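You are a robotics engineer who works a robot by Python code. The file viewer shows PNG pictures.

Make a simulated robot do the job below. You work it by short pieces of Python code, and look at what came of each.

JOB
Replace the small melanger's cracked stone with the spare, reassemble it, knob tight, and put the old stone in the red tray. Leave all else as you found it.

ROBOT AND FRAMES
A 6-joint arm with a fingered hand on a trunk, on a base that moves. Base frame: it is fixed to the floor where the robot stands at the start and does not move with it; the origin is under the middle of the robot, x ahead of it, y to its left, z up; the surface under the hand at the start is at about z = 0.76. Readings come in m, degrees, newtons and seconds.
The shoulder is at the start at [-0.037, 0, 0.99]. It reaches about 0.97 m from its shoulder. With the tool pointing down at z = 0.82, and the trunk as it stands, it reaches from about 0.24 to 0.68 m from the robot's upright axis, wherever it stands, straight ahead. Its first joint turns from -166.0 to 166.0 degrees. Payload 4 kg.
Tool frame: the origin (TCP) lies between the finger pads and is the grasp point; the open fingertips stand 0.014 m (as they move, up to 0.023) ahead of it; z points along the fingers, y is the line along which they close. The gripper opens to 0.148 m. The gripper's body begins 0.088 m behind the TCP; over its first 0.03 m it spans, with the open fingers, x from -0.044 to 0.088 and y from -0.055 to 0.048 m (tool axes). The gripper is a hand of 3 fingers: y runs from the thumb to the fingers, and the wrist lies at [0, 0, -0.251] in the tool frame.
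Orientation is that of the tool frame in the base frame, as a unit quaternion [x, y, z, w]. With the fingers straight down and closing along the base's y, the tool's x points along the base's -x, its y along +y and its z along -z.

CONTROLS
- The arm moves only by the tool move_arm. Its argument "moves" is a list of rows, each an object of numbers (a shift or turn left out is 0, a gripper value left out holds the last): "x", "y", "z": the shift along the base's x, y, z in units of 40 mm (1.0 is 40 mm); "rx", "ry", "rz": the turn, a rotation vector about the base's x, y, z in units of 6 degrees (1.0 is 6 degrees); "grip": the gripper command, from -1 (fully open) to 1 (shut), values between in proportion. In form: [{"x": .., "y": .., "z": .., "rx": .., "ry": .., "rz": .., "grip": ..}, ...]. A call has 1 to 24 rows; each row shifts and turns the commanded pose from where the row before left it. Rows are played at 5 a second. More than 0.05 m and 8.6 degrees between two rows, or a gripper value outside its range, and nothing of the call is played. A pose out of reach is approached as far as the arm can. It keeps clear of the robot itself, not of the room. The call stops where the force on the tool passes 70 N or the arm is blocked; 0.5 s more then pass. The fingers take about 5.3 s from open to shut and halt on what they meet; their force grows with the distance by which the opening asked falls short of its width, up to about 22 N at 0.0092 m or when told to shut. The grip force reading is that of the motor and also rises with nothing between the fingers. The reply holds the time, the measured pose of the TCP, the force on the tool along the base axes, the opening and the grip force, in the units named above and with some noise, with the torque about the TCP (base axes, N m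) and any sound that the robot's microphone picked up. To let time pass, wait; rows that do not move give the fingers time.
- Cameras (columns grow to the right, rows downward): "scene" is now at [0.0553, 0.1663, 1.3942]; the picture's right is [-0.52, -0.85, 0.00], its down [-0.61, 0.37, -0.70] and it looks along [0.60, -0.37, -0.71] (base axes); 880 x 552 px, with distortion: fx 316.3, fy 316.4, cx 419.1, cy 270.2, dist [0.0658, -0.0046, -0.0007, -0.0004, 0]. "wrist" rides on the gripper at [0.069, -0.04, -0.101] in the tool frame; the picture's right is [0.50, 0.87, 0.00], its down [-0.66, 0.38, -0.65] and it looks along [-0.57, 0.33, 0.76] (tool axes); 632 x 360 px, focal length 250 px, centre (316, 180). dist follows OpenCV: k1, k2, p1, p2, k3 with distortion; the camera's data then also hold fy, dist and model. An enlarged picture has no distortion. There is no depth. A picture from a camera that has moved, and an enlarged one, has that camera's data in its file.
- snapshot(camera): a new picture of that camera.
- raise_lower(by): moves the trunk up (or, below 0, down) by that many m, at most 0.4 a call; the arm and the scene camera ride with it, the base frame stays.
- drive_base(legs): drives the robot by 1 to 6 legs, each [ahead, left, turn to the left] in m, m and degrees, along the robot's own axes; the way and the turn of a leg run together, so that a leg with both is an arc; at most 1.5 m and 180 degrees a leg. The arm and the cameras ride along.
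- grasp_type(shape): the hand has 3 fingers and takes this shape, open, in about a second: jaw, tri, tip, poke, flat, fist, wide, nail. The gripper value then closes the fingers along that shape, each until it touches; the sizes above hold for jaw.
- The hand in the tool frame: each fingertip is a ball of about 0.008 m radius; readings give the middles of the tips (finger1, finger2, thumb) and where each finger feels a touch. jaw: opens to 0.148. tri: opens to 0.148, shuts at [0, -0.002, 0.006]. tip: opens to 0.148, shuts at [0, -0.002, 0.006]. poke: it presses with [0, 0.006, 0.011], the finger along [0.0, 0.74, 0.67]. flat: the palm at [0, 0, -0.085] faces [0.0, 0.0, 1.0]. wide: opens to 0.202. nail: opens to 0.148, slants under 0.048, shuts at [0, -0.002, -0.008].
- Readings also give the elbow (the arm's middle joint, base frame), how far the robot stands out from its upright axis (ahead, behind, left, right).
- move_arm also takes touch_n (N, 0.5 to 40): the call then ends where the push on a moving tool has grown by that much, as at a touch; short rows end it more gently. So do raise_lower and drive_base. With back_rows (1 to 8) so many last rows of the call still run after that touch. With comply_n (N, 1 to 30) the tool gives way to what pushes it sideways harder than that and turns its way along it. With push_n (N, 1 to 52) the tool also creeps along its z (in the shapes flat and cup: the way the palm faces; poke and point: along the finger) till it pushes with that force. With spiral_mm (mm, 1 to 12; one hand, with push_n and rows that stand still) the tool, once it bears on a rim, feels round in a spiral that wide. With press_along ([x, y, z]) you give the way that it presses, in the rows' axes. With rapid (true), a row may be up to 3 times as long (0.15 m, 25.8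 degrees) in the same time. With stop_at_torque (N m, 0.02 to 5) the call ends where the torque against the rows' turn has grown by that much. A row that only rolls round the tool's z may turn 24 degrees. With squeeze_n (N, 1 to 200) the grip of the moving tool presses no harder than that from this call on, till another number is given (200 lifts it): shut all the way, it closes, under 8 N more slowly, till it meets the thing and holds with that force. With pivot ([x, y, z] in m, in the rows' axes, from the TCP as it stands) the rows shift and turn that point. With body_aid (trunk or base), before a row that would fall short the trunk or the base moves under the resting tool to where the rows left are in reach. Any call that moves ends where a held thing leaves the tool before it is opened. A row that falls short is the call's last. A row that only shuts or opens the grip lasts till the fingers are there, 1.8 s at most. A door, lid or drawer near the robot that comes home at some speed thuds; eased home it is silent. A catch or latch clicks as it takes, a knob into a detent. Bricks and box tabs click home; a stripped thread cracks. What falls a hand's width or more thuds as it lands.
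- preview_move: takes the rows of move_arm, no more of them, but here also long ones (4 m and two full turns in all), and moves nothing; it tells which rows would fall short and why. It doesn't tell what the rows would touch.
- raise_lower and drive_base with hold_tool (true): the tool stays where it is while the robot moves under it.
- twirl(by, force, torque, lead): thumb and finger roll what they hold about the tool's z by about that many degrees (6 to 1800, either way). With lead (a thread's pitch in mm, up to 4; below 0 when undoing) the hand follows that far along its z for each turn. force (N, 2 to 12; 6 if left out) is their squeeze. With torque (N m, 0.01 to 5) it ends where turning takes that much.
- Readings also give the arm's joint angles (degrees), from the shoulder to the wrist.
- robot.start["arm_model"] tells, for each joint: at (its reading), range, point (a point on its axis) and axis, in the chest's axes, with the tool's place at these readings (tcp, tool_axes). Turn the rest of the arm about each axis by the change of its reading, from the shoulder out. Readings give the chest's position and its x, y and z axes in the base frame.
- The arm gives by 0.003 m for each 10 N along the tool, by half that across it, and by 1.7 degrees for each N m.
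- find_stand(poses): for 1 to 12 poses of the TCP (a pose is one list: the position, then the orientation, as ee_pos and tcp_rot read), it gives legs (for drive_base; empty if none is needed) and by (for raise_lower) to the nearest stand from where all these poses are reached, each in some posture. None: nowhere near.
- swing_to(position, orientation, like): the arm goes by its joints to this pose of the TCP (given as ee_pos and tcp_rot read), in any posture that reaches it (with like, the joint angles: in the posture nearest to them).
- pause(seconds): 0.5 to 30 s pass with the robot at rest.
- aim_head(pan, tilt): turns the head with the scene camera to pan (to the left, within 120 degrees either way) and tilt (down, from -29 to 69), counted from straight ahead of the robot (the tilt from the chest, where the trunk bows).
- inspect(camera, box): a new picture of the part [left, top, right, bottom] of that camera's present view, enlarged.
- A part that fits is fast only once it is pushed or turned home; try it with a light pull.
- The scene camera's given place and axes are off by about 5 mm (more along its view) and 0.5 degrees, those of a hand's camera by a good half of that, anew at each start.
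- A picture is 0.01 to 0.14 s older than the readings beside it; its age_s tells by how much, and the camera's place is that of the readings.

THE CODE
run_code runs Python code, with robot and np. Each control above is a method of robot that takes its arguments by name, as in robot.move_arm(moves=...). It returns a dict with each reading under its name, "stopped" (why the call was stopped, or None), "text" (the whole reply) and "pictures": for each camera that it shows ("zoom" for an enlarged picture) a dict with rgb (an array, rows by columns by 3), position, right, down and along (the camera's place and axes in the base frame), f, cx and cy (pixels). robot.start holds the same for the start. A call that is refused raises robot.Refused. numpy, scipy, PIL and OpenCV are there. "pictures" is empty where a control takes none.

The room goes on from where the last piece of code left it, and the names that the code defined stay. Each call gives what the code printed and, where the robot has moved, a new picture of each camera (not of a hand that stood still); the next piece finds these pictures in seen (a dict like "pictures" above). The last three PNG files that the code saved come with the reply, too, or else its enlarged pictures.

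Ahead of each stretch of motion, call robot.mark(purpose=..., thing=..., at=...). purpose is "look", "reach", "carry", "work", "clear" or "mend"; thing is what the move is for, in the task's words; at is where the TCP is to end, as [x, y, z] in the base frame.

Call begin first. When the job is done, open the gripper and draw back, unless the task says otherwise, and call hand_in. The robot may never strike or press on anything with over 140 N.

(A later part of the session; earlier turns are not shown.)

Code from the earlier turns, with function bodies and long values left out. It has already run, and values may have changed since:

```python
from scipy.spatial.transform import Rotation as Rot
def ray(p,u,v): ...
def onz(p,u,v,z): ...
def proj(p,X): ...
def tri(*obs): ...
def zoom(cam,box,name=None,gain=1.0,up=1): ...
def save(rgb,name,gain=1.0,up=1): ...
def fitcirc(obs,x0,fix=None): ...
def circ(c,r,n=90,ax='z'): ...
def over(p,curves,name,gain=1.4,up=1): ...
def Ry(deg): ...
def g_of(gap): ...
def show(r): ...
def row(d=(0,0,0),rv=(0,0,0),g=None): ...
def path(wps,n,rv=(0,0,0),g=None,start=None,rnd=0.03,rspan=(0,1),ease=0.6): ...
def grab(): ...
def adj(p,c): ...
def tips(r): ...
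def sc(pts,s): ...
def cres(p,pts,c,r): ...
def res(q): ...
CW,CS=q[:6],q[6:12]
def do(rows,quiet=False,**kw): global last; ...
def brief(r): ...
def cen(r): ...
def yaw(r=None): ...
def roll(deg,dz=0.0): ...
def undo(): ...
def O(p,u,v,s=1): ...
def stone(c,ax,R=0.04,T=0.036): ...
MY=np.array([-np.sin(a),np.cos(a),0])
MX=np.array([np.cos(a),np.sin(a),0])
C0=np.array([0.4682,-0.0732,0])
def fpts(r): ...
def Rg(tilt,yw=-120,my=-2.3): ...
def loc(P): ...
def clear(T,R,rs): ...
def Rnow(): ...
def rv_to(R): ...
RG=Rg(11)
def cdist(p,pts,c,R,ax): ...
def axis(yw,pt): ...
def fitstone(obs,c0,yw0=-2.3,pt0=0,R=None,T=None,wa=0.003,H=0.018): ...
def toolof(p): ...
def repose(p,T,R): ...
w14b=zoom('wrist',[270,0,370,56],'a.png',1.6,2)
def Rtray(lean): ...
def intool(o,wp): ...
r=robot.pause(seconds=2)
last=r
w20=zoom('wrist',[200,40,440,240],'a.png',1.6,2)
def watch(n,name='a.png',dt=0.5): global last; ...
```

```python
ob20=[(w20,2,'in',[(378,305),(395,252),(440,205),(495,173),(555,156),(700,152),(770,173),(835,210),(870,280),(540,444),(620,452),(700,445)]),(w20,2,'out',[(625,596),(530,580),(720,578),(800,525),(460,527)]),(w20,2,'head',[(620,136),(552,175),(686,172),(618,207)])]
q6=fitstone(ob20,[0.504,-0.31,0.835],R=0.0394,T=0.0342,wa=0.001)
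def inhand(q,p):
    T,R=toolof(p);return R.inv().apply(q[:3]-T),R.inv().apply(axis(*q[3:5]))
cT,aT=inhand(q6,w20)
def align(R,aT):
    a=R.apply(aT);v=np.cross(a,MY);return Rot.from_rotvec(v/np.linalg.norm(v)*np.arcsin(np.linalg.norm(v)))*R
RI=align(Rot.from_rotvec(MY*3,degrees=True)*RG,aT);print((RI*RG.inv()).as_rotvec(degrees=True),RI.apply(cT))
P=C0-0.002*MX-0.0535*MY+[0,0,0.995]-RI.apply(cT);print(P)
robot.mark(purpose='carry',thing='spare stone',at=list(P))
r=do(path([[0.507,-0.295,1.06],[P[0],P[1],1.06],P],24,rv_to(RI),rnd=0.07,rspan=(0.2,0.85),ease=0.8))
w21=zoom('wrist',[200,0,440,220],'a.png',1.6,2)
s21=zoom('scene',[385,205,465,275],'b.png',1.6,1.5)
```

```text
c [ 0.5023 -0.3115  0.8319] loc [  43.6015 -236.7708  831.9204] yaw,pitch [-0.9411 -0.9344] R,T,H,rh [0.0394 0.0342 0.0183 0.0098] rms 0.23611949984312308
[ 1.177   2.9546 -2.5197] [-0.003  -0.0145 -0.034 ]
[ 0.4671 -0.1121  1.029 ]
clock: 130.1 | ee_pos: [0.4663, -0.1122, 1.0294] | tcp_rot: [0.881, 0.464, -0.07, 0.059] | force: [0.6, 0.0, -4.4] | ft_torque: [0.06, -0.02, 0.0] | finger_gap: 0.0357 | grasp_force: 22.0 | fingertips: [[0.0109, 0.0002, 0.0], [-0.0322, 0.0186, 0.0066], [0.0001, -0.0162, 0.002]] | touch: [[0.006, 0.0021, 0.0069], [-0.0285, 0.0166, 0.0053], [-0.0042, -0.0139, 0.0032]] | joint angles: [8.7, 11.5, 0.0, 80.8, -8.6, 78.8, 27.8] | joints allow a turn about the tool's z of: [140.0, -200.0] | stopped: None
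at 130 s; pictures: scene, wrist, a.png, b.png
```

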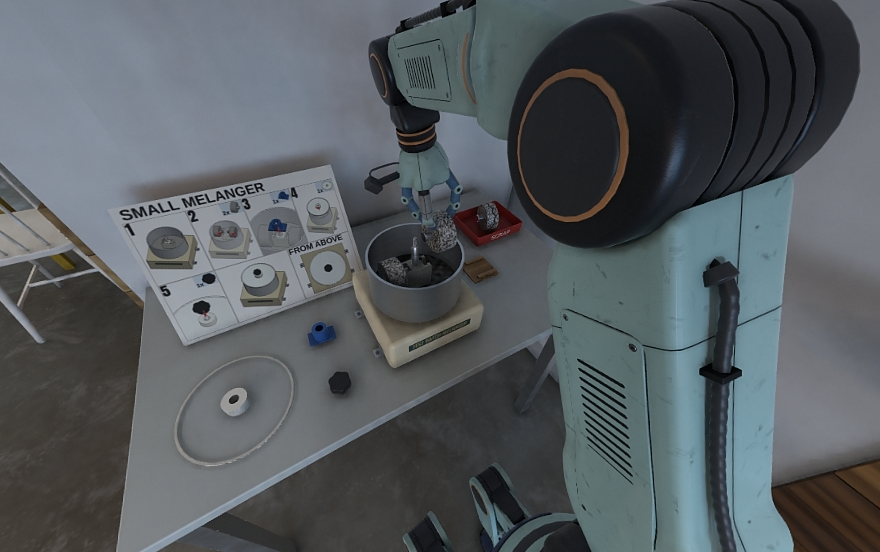

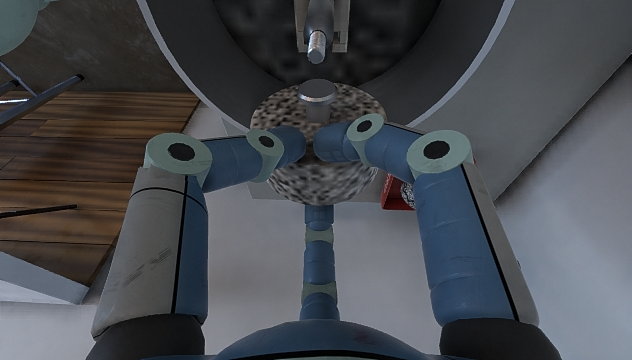

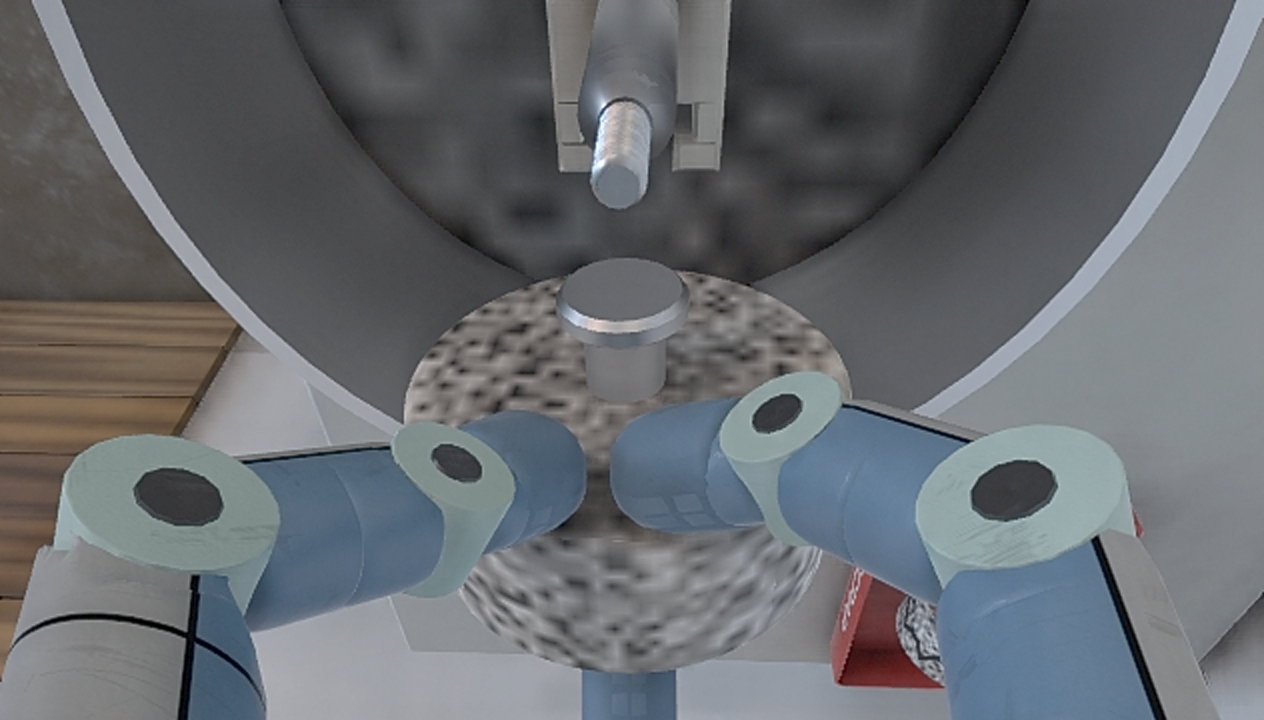

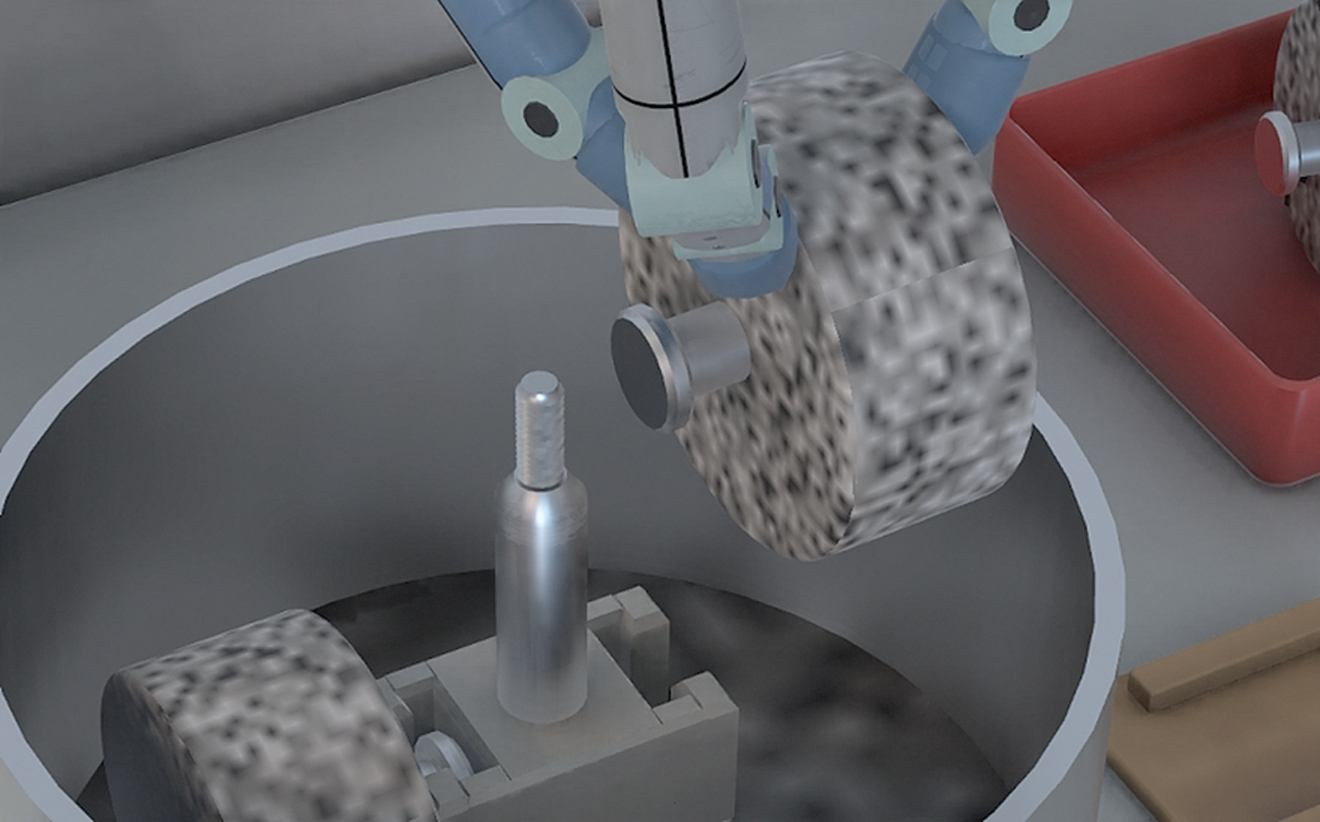

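```python
ob21=[(w21,2,'in',[(404,415),(420,364),(462,321),(510,293),(560,277),(690,272),(755,290),(815,327),(850,392),(550,534),(625,541),(700,534)]),(w21,2,'out',[(630,672),(540,655),(720,654),(790,608),(480,612)]),(w21,2,'head',[(622,258),(562,292),(684,291),(622,321)])]
obs21=[(s21,1.5,'in',[(619,220),(626,295),(680,440),(740,520),(808,561),(848,525),(856,440),(831,312)]),(s21,1.5,'out',[(850,51),(920,96),(990,190),(1035,360),(1015,470)]),(s21,1.5,'head',[(611,345),(628,314),(668,395),(657,429)])]
for ob in (ob21,ob21+obs21):
    q7=fitstone(ob,[0.464,-0.127,0.995],R=0.0394,T=0.0342,wa=0.001)
    print('head face',loc(q7[:3]+axis(*q7[3:5])*(0.0171+q7[7]))*1000)
print('stud',loc(onz(*O(w21,618,185,2),0.9985))*1000,loc(tri(O(w21,618,185,2),O(s21,539,383,1.5))[0])*1000)
for n,uv in dict(l0=(560,171),r0=(720,170),l1=(558,143),r1=(722,142),l2=(558,103),r2=(719,101)).items(): print(n,loc(onz(*O(w21,*uv,2),0.925))*1000)
for n,uv in dict(a=(308,452),b=(895,464),c=(322,343),d=(888,353),e=(313,188),f=(902,201),g=(478,457),h=(415,260),i=(800,270)).items(): print(n,loc(onz(*O(w14b,*uv,2),0.925))*1000)
print(loc(onz(*O(w14b,635,445,2),0.9985))*1000)
```

```text
c [ 0.4642 -0.1284  0.9925] loc [ -1.7759 -55.314  992.4818] yaw,pitch [-2.2082 -0.4407] R,T,H,rh [0.0394 0.0342 0.0183 0.0099] rms 0.1999952314925767
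head face [[ -1.8326 -19.8992 992.2094]]
c [ 0.4647 -0.1268  0.9941] loc [ -1.397  -53.665  994.0629] yaw,pitch [-2.2388 -0.8883] R,T,H,rh [0.0394 0.0342 0.018  0.01  ] rms 0.4547598618225468
head face [[ -1.4344 -18.5991 993.5192]]
stud [[ -1.5415  -0.515  998.5   ]] [[ -1.4035   0.5318 999.4457]]
l0 [[-19.8991 -30.447  925.    ]]
r0 [[ 16.1116 -30.7528 925.    ]]
l1 [[-19.7754 -24.4486 925.    ]]
r1 [[ 16.2092 -24.8255 925.    ]]
l2 [[-18.9976 -16.3945 925.    ]]
r2 [[ 15.1019 -16.6399 925.    ]]
a [[-19.3928 -30.5177 925.    ]]
b [[ 16.8247 -31.018  925.    ]]
c [[-18.1789 -24.4047 925.    ]]
d [[ 15.8722 -24.7687 925.    ]]
e [[-18.2292 -16.2223 925.    ]]
f [[ 16.017  -16.6971 925.    ]]
g [[ -8.9317 -30.75   925.    ]]
h [[-12.4408 -19.9214 925.    ]]
i [[ 10.2962 -20.3245 925.    ]]
[[ -0.9248  -0.7619 998.5   ]]
at 130 s; pictures: none, as the robot has not moved
```

```python
P0=np.array(last['ee_pos']);P=P0+MY*0.0011+[0,0,-0.052]
robot.mark(purpose='carry',thing='spare stone',at=list(P+[0,0,-0.03]))
r=do(path([P],8,ease=0.8))
w22=zoom('wrist',[250,40,390,140],'a.png',1.6,2)
s22=zoom('scene',[405,238,445,272],'b.png',1.6,1.5)
```

```text
clock: 132.0 | ee_pos: [0.4684, -0.111, 0.9755] | tcp_rot: [0.881, 0.464, -0.07, 0.059] | force: [-1.3, -0.5, -4.7] | ft_torque: [0.07, -0.05, 0.02] | finger_gap: 0.0357 | grasp_force: 21.8 | fingertips: [[0.0109, 0.0002, 0.0], [-0.0322, 0.0186, 0.0066], [0.0001, -0.0162, 0.002]] | touch: [[0.0064, 0.0015, 0.0068], [-0.0285, 0.0169, 0.0055], [-0.005, -0.0145, 0.0032]] | joint angles: [8.4, 13.3, 0.0, 86.9, -9.0, 71.0, 29.3] | joints allow a turn about the tool's z of: [140.0, -200.0] | stopped: None
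at 132 s; pictures: scene, wrist, a.png, b.png
```

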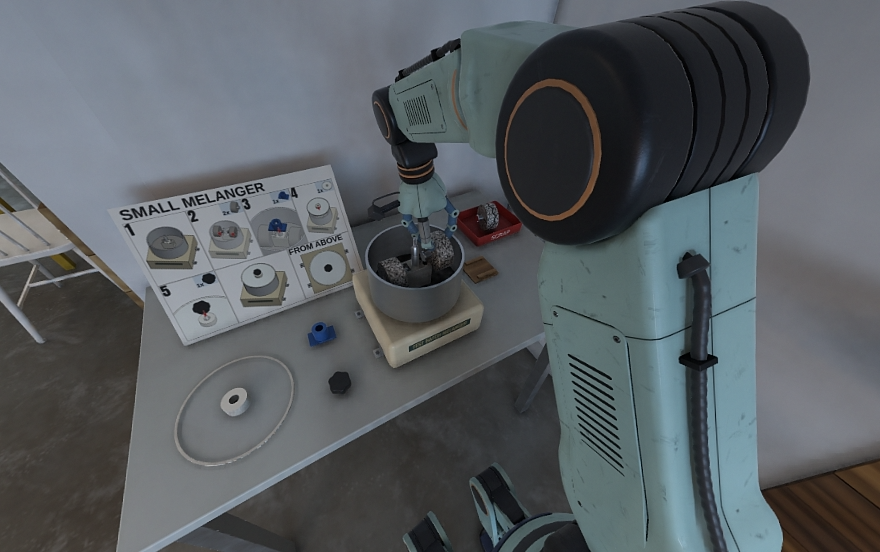

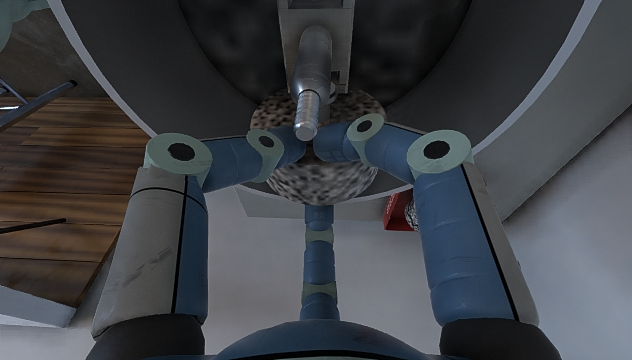

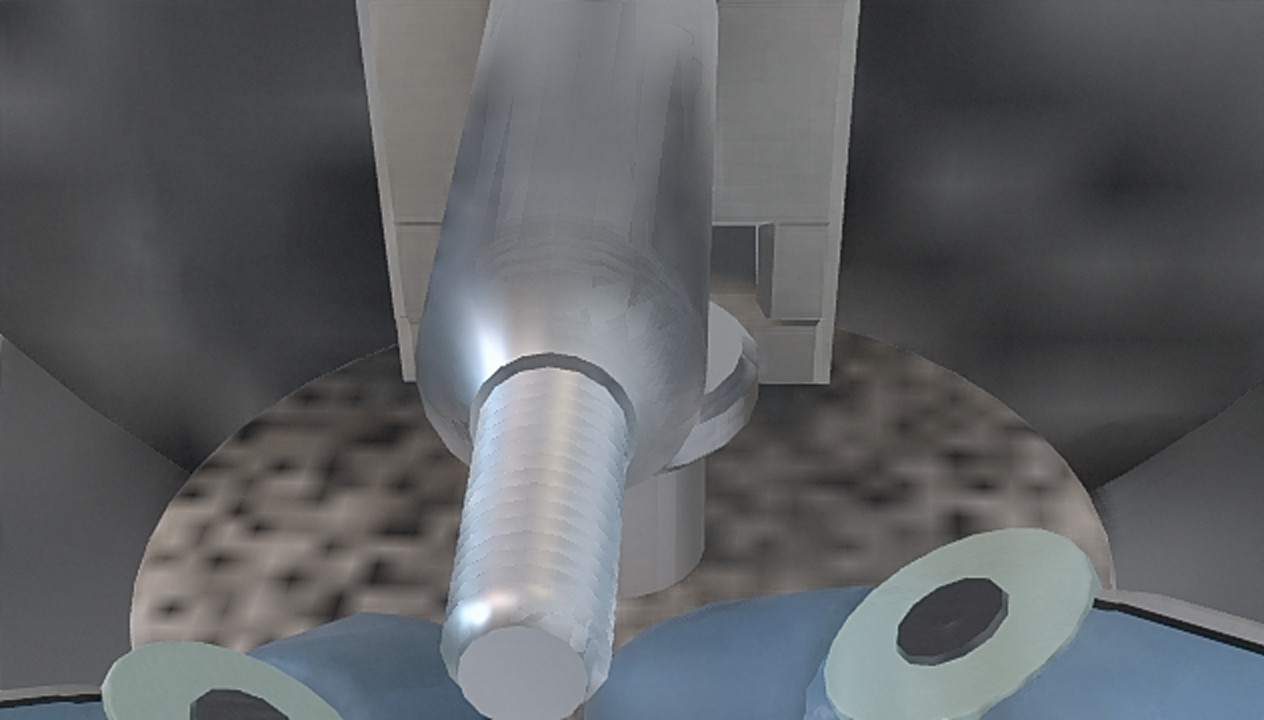

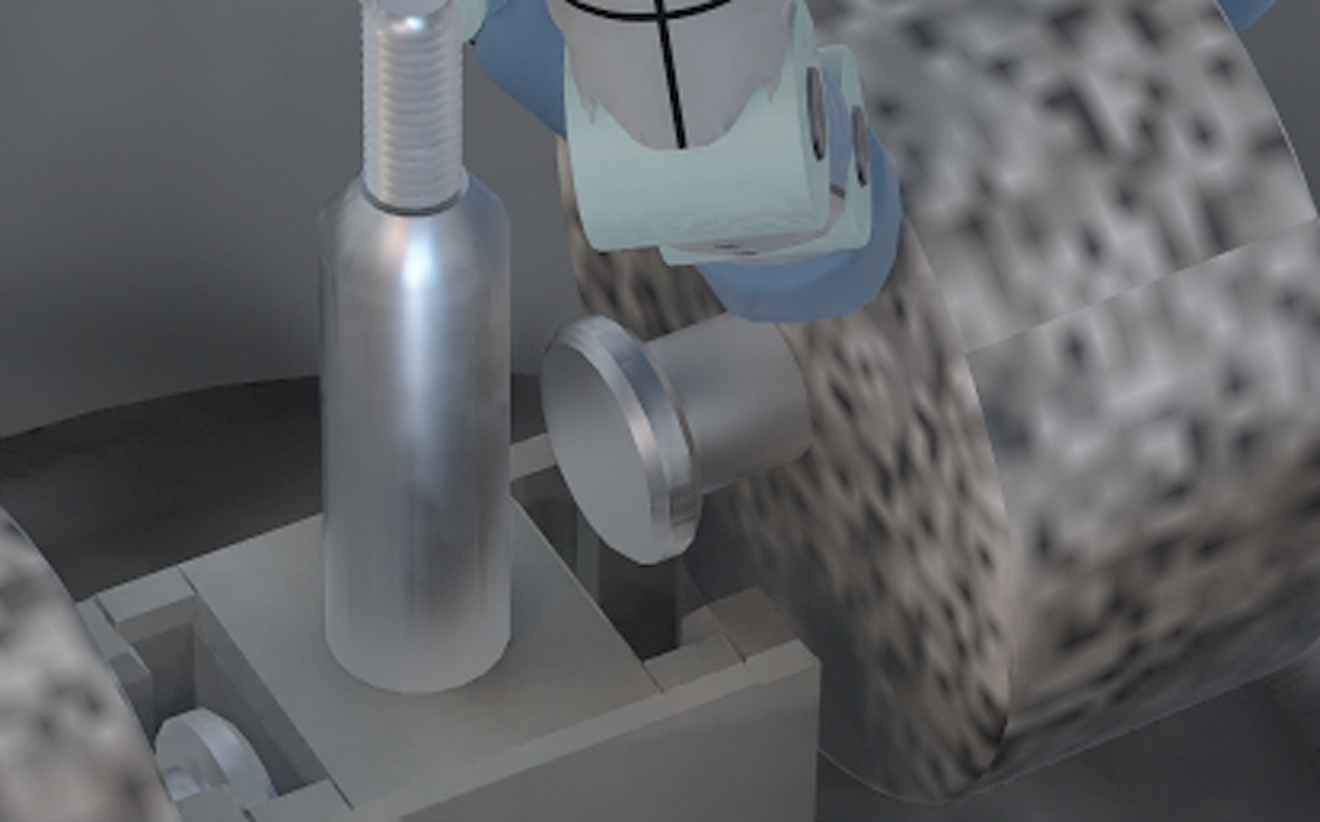

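```python
q7=fitstone(ob21,[0.464,-0.127,0.995],R=0.0392,T=0.0341,wa=0.001);cT,aT=inhand(q7,w21)
T22,R22=toolof(w22);Hf=T22+R22.apply(cT+aT*(0.01705+q7[7]));print('head',loc(Hf)*1000)
for n,uv in dict(l0=(403,381),r0=(830,383),r1=(820,320),l2=(398,224),r2=(828,223),r3=(757,260)).items(): print(n,loc(onz(*O(w22,*uv,2),0.925))*1000)
uv=proj(adj(w22,CW),Hf)[0];X,e=tri((adj(w22,CW),*uv),O(s22,597,452,1.5));print('tri head',loc(X)*1000,e)
print('tri corner',loc(tri(O(w22,403,381,2),O(s22,820,660,1.5))[0])*1000,loc(tri(O(w22,398,224,2),O(s22,661,692,1.5))[0])*1000)
```

```text
c [ 0.4643 -0.1279  0.993 ] loc [ -1.7358 -54.8423 993.041 ] yaw,pitch [-2.2058 -0.4155] R,T,H,rh [0.0392 0.0341 0.0182 0.0098] rms 0.1985843379439878
head [[ -0.9298 -17.3702 940.0731]]
l0 [[-19.8238 -29.4339 925.    ]]
r0 [[ 16.2137 -29.8025 925.    ]]
r1 [[ 15.0688 -24.1159 925.    ]]
l2 [[-18.5065 -15.7201 925.    ]]
r2 [[ 15.2423 -15.9902 925.    ]]
r3 [[  9.8169 -18.9564 925.    ]]
tri head [[ -0.8996 -17.0216 940.495 ]] [8.082328633761219e-05, 8.082328633749246e-05]
tri corner [[-19.6434 -28.8116 925.8796]] [[-17.961  -14.0387 927.7311]]
at 132 s; pictures: none, as the robot has not moved
```

```python
r=do([row(-MX*0.0008-MY*0.0005+[0,0,-0.002])]+[row((0,0,-0.0025))]*13,touch_n=5)
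w23=zoom('wrist',[200,40,440,240],'a.png',1.6,2)
s23=zoom('scene',[400,236,455,286],'b.png',1.6,1.5);print(toolof(w23)[0],T22)
```

```text
clock: 133.7 | ee_pos: [0.4671, -0.1125, 0.9687] | tcp_rot: [0.881, 0.464, -0.07, 0.059] | force: [0.0, 0.6, -3.0] | ft_torque: [0.09, -0.03, 0.0] | finger_gap: 0.036 | grasp_force: 21.4 | fingertips: [[0.0109, -0.0005, -0.0013], [-0.0322, 0.0186, 0.0066], [0.0001, -0.0162, 0.002]] | touch: [[0.0064, 0.0013, 0.0066], [-0.0276, 0.0158, 0.0059], [-0.0045, -0.0135, 0.0044]] | joint angles: [8.6, 13.5, 0.0, 87.9, -9.0, 69.9, 29.3] | joints allow a turn about the tool's z of: [140.0, -200.0] | stopped in row 6: the force on the tool changed by as much as was asked; the commanded pose now lies on the row's line, as far along as the tool got | stopped: stopped in row 6: the force on the tool changed by as much as was asked; the commanded pose now lies on the row's line, as far along as the tool got
[ 0.4664 -0.1126  0.9668] [ 0.4678 -0.1106  0.9744]
at 134 s; pictures: scene, wrist, a.png, b.png
```

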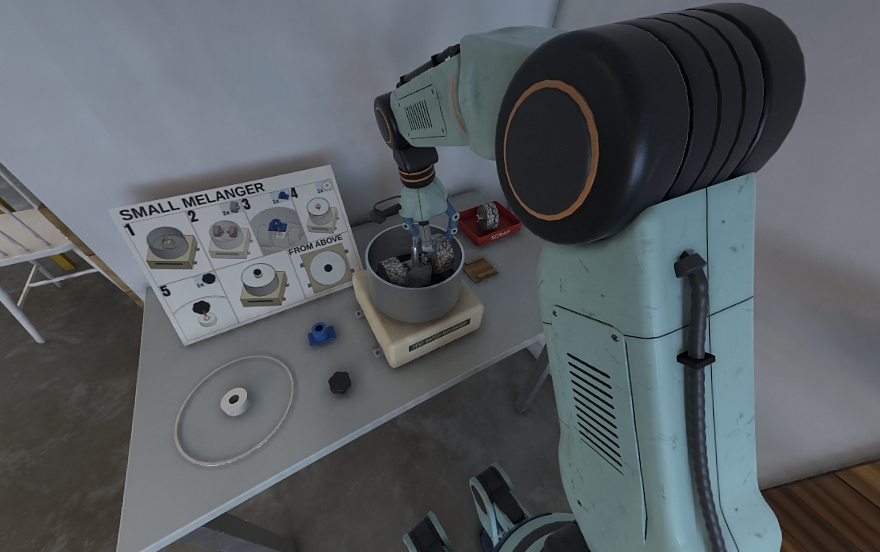

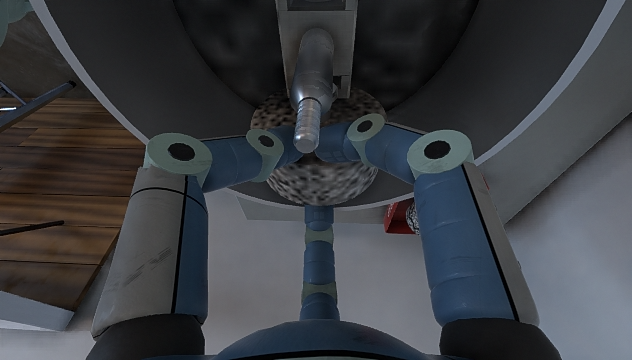

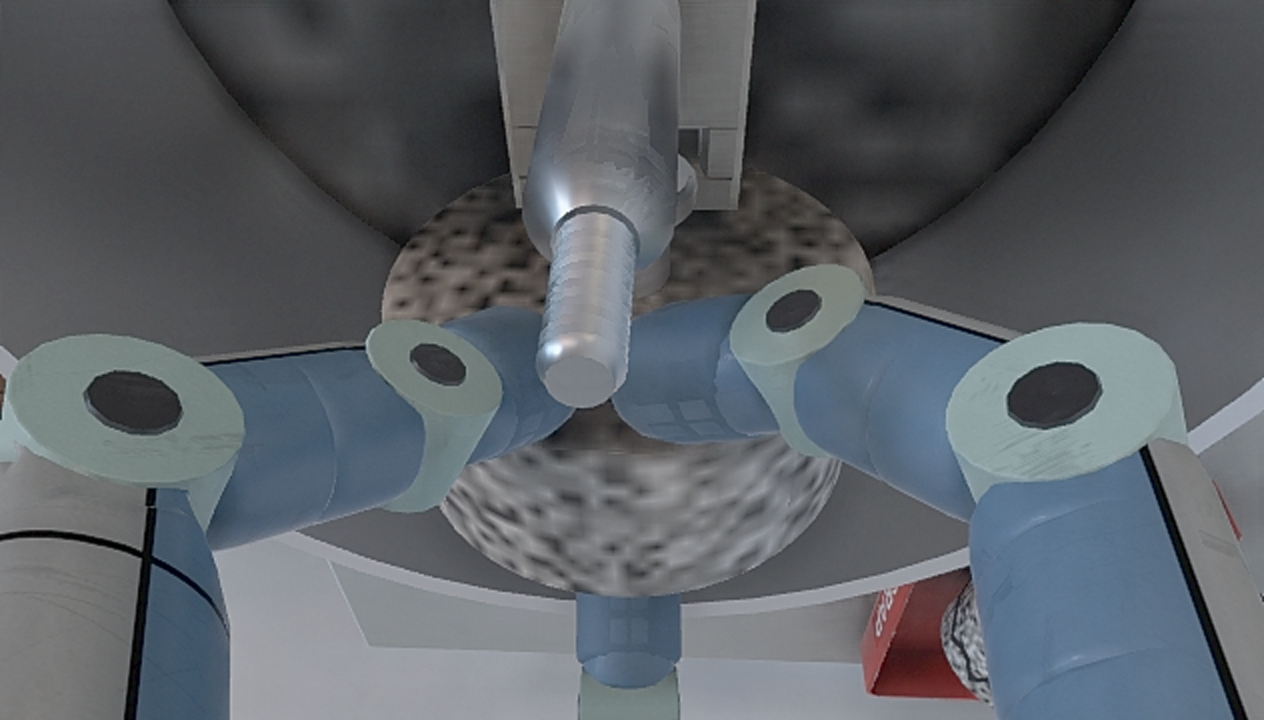

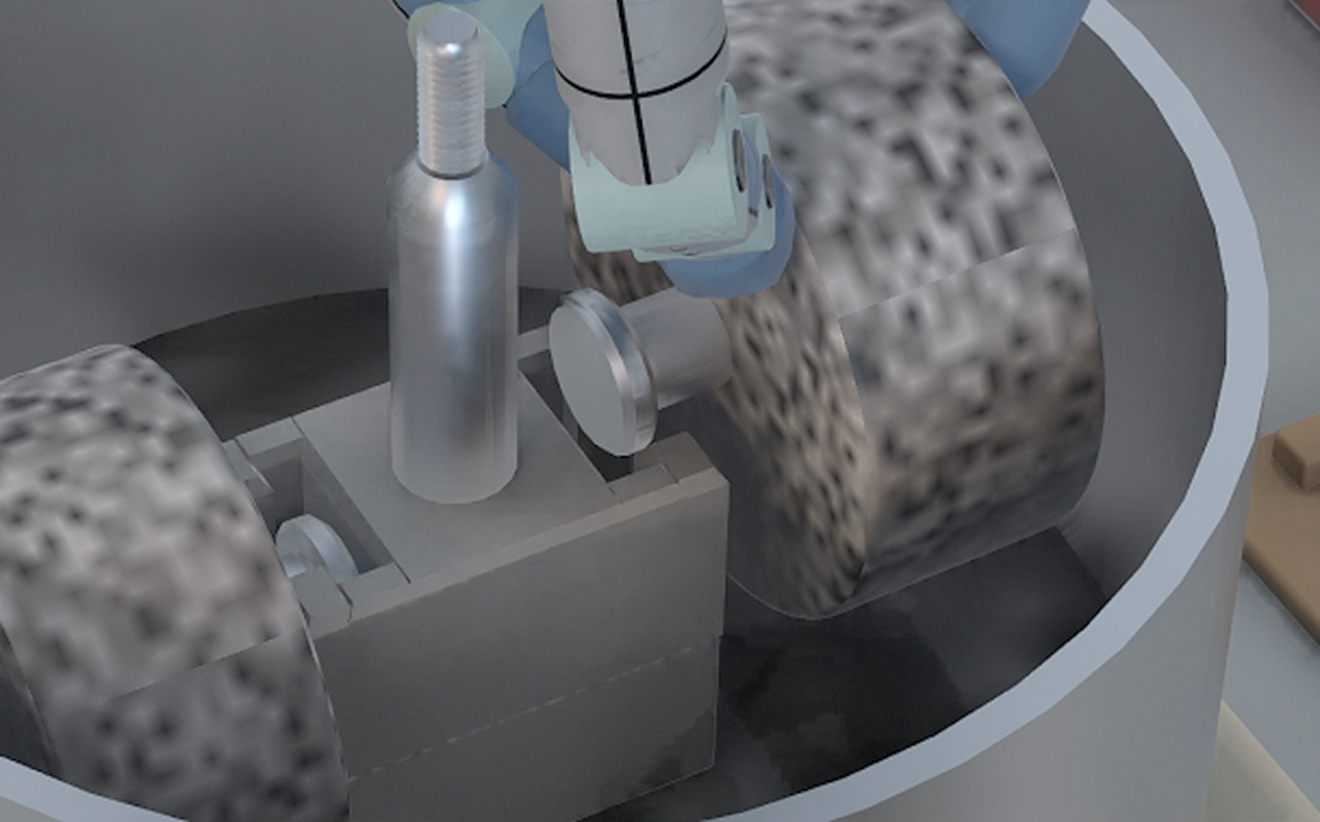

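```python
w24=zoom('wrist',[280,60,360,110],'a.png',1.8,2)
s24=zoom('scene',[412,248,436,268],'b.png',1.8,1.5)
T24,R24=toolof(w24);Hf=T24+R24.apply(cT+aT*(0.01705+q7[7]));print('head',loc(Hf)*1000)
for n,uv in dict(l0=(514,207),r0=(738,209),r1=(733,178),l2=(511,127),r2=(738,127),r3=(699,150)).items(): print(n,loc(onz(*O(w23,*uv,2),0.9255))*1000)
uv=proj(adj(w24,CW),Hf)[0];X,e=tri((adj(w24,CW),*uv),O(s23,588,378,1.5));print('tri head',loc(X)*1000,e)
```

```text
head [[ -2.2917 -19.355  932.5071]]
l0 [[-20.5496 -29.3545 925.5   ]]
r0 [[ 15.5937 -29.8766 925.5   ]]
r1 [[ 14.4726 -24.4442 925.5   ]]
l2 [[-19.2635 -15.8311 925.5   ]]
r2 [[ 14.7153 -16.1724 925.5   ]]
r3 [[  9.0579 -19.7599 925.5   ]]
tri head [[ -2.1622 -18.158  934.4336]] [6.218902688077339e-05, 6.218902688083856e-05]
at 134 s; pictures: a.png, b.png
```

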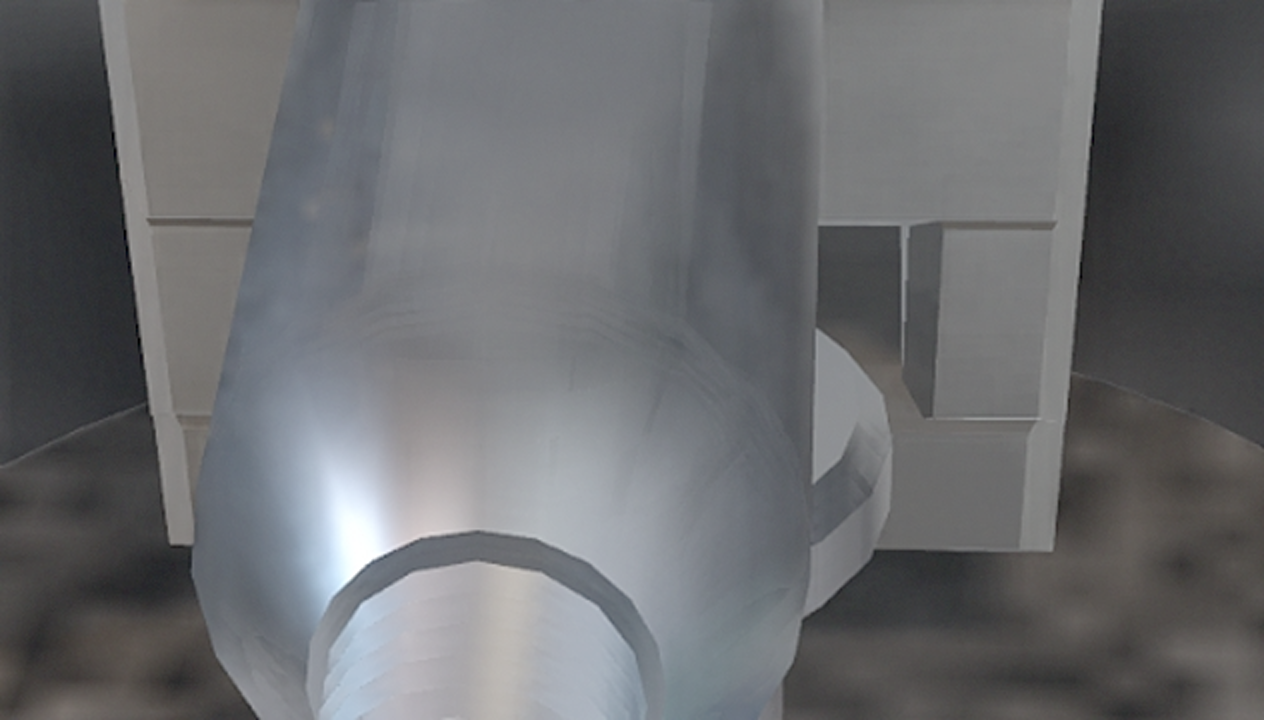

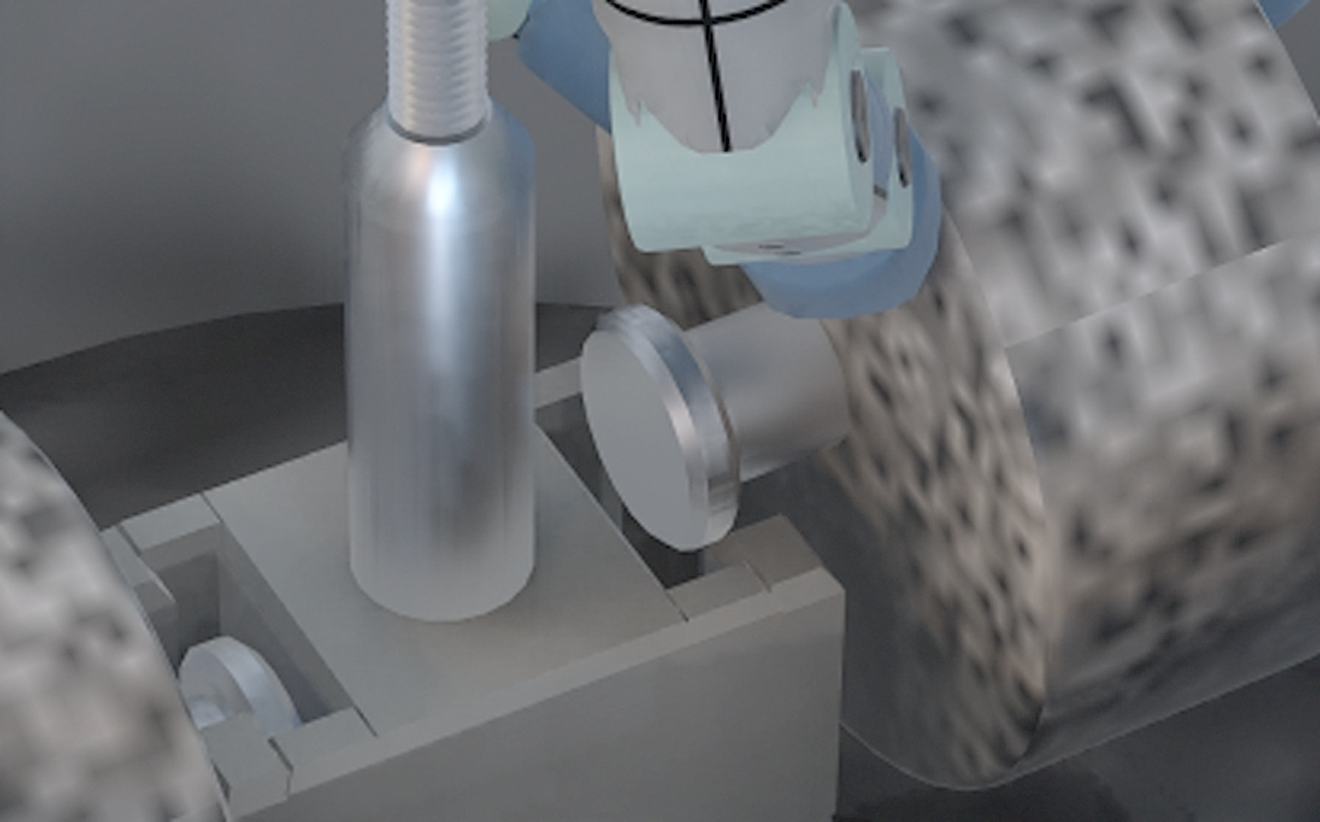

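```python
r=do([row(MY*0.0016),row((0,0,-0.001))]+[row((0,0,-0.0025))]*10,touch_n=6)
w25=zoom('wrist',[200,40,440,240],'a.png',1.6,2)
s25=zoom('scene',[400,236,455,286],'b.png',1.6,1.5);print(toolof(w25)[0])
```

```text
clock: 136.8 | ee_pos: [0.4669, -0.1107, 0.9466] | tcp_rot: [0.882, 0.462, -0.067, 0.062] | force: [0.1, 0.8, -2.3] | ft_torque: [0.09, 0.0, -0.03] | finger_gap: 0.0362 | grasp_force: 22.2 | fingertips: [[0.0109, -0.0005, -0.0013], [-0.0311, 0.0196, 0.007], [0.0001, -0.0162, 0.002]] | touch: [[0.0053, 0.0021, 0.007], [-0.0285, 0.0172, 0.0061], [-0.0034, -0.014, 0.0028]] | joint angles: [8.2, 14.2, 0.0, 90.5, -9.3, 66.2, 30.4] | joints allow a turn about the tool's z of: [140.0, -200.0] | stopped in row 12: the force on the tool changed by as much as was asked; the commanded pose now lies on the row's line, as far along as the tool got | stopped: stopped in row 12: the force on the tool changed by as much as was asked; the commanded pose now lies on the row's line, as far along as the tool got
[ 0.4681 -0.1108  0.9464]
at 137 s; pictures: scene, wrist, a.png, b.png
```

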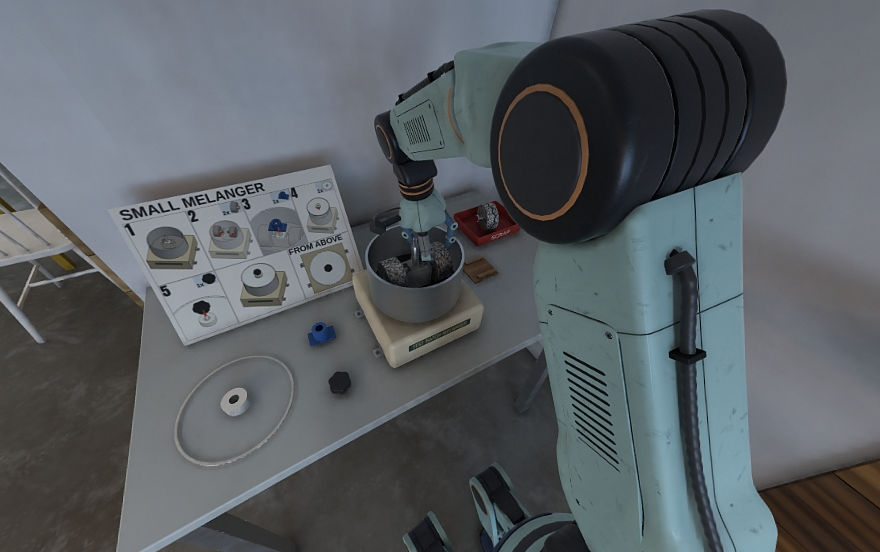

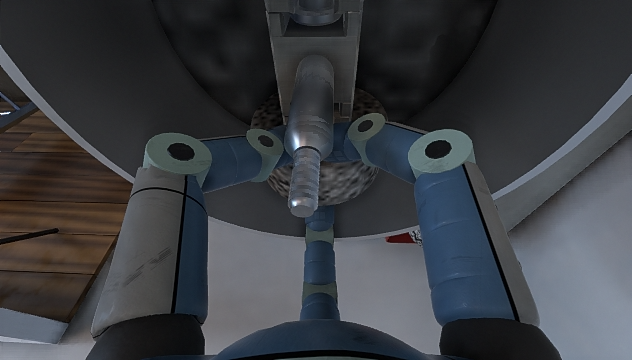

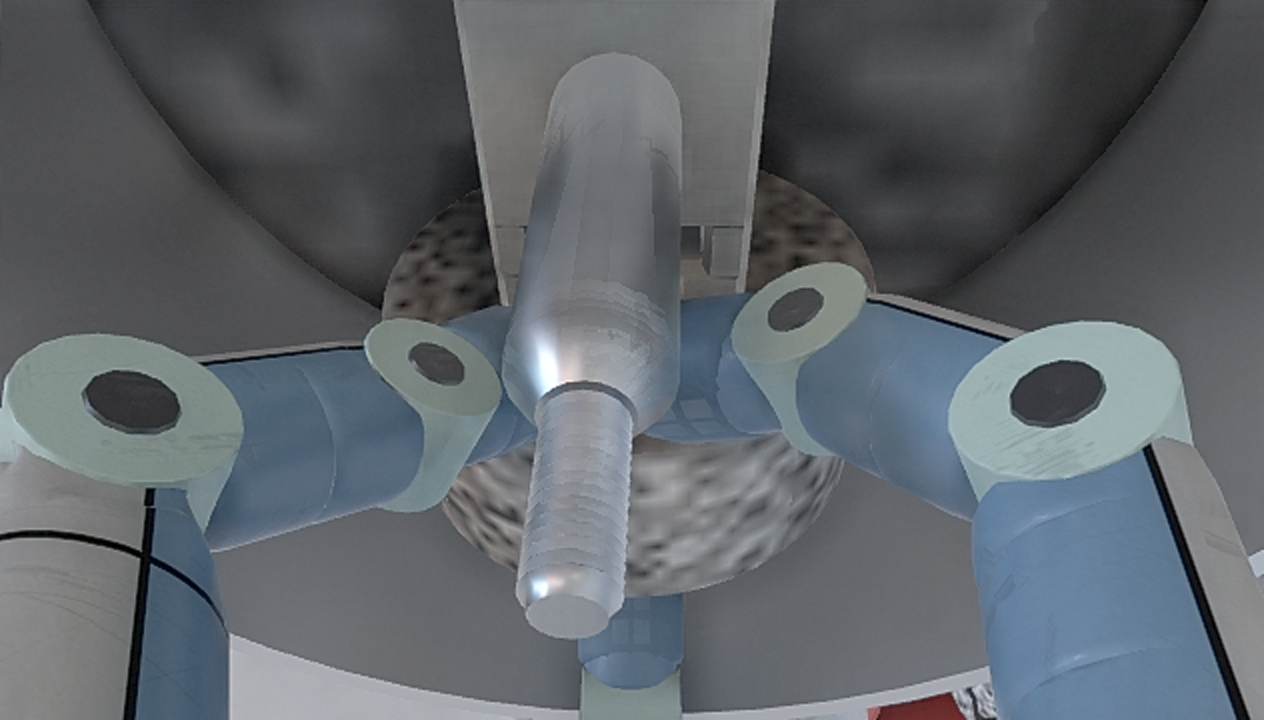

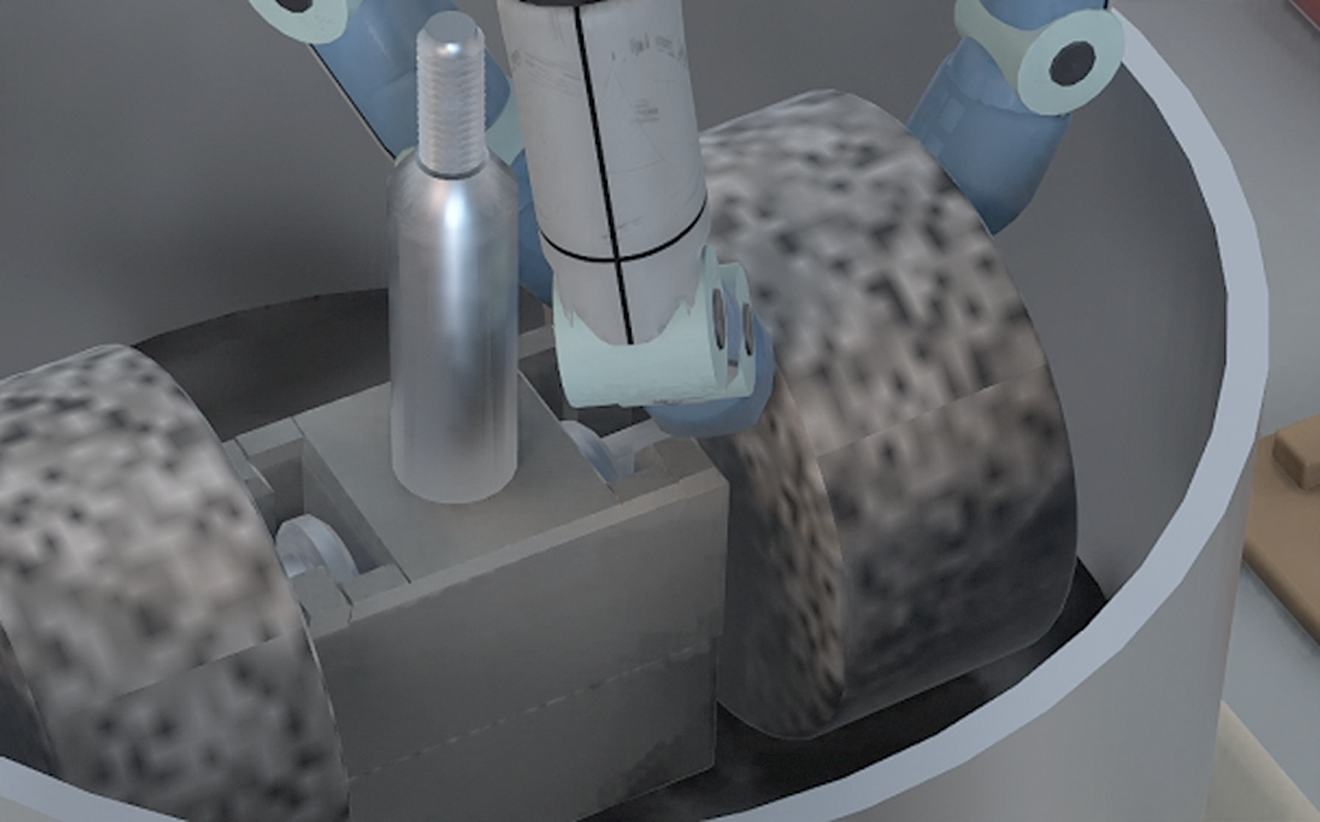

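```python
P0=np.array(last['ee_pos'])
robot.mark(purpose='clear',thing='spare stone',at=list(P0+[0,0,0.07]))
r=do([row(g=g_of(0.066))])
r=do(path([P0+[0,-0.0015,0.07]],7,ease=0.8))
w26=zoom('wrist',[200,0,440,170],'a.png',1.6,2)
s26=zoom('scene',[380,215,470,290],'b.png',1.6,1.5);s26b=zoom('scene',[402,250,436,274],'c.png',1.8,1.5)
```

```text
clock: 138.2 | ee_pos: [0.467, -0.1103, 0.9469] | tcp_rot: [0.881, 0.463, -0.068, 0.062] | force: [1.0, 1.4, -0.4] | mean force: [0.32, 0.82, -0.44] | ft_torque: [-0.04, 0.0, -0.01] | finger_gap: 0.0677 | grasp_force: 0.1 | fingertips: [[0.0345, 0.0203, 0.0058], [-0.0392, 0.0221, 0.0066], [0.0004, -0.041, 0.0063]] | touch: [-, [-0.052, 0.0318, -0.0027], -] | joint angles: [8.1, 14.2, 0.0, 90.5, -9.6, 66.2, 30.6] | joints allow a turn about the tool's z of: [140.0, -200.0] | stopped: None
clock: 140.0 | ee_pos: [0.4647, -0.1133, 1.0161] | tcp_rot: [0.881, 0.463, -0.067, 0.062] | force: [0.2, -0.8, -0.2] | ft_torque: [0.0, 0.02, 0.01] | finger_gap: 0.066 | grasp_force: 0.1 | fingertips: [[0.0345, 0.0203, 0.0058], [-0.035, 0.0217, 0.0057], [0.0004, -0.041, 0.0063]] | joint angles: [8.7, 11.3, 0.0, 83.3, -8.8, 76.2, 28.2] | joints allow a turn about the tool's z of: [140.0, -200.0] | stopped: None
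at 140 s; pictures: scene, wrist, a.png, b.png, c.png
```

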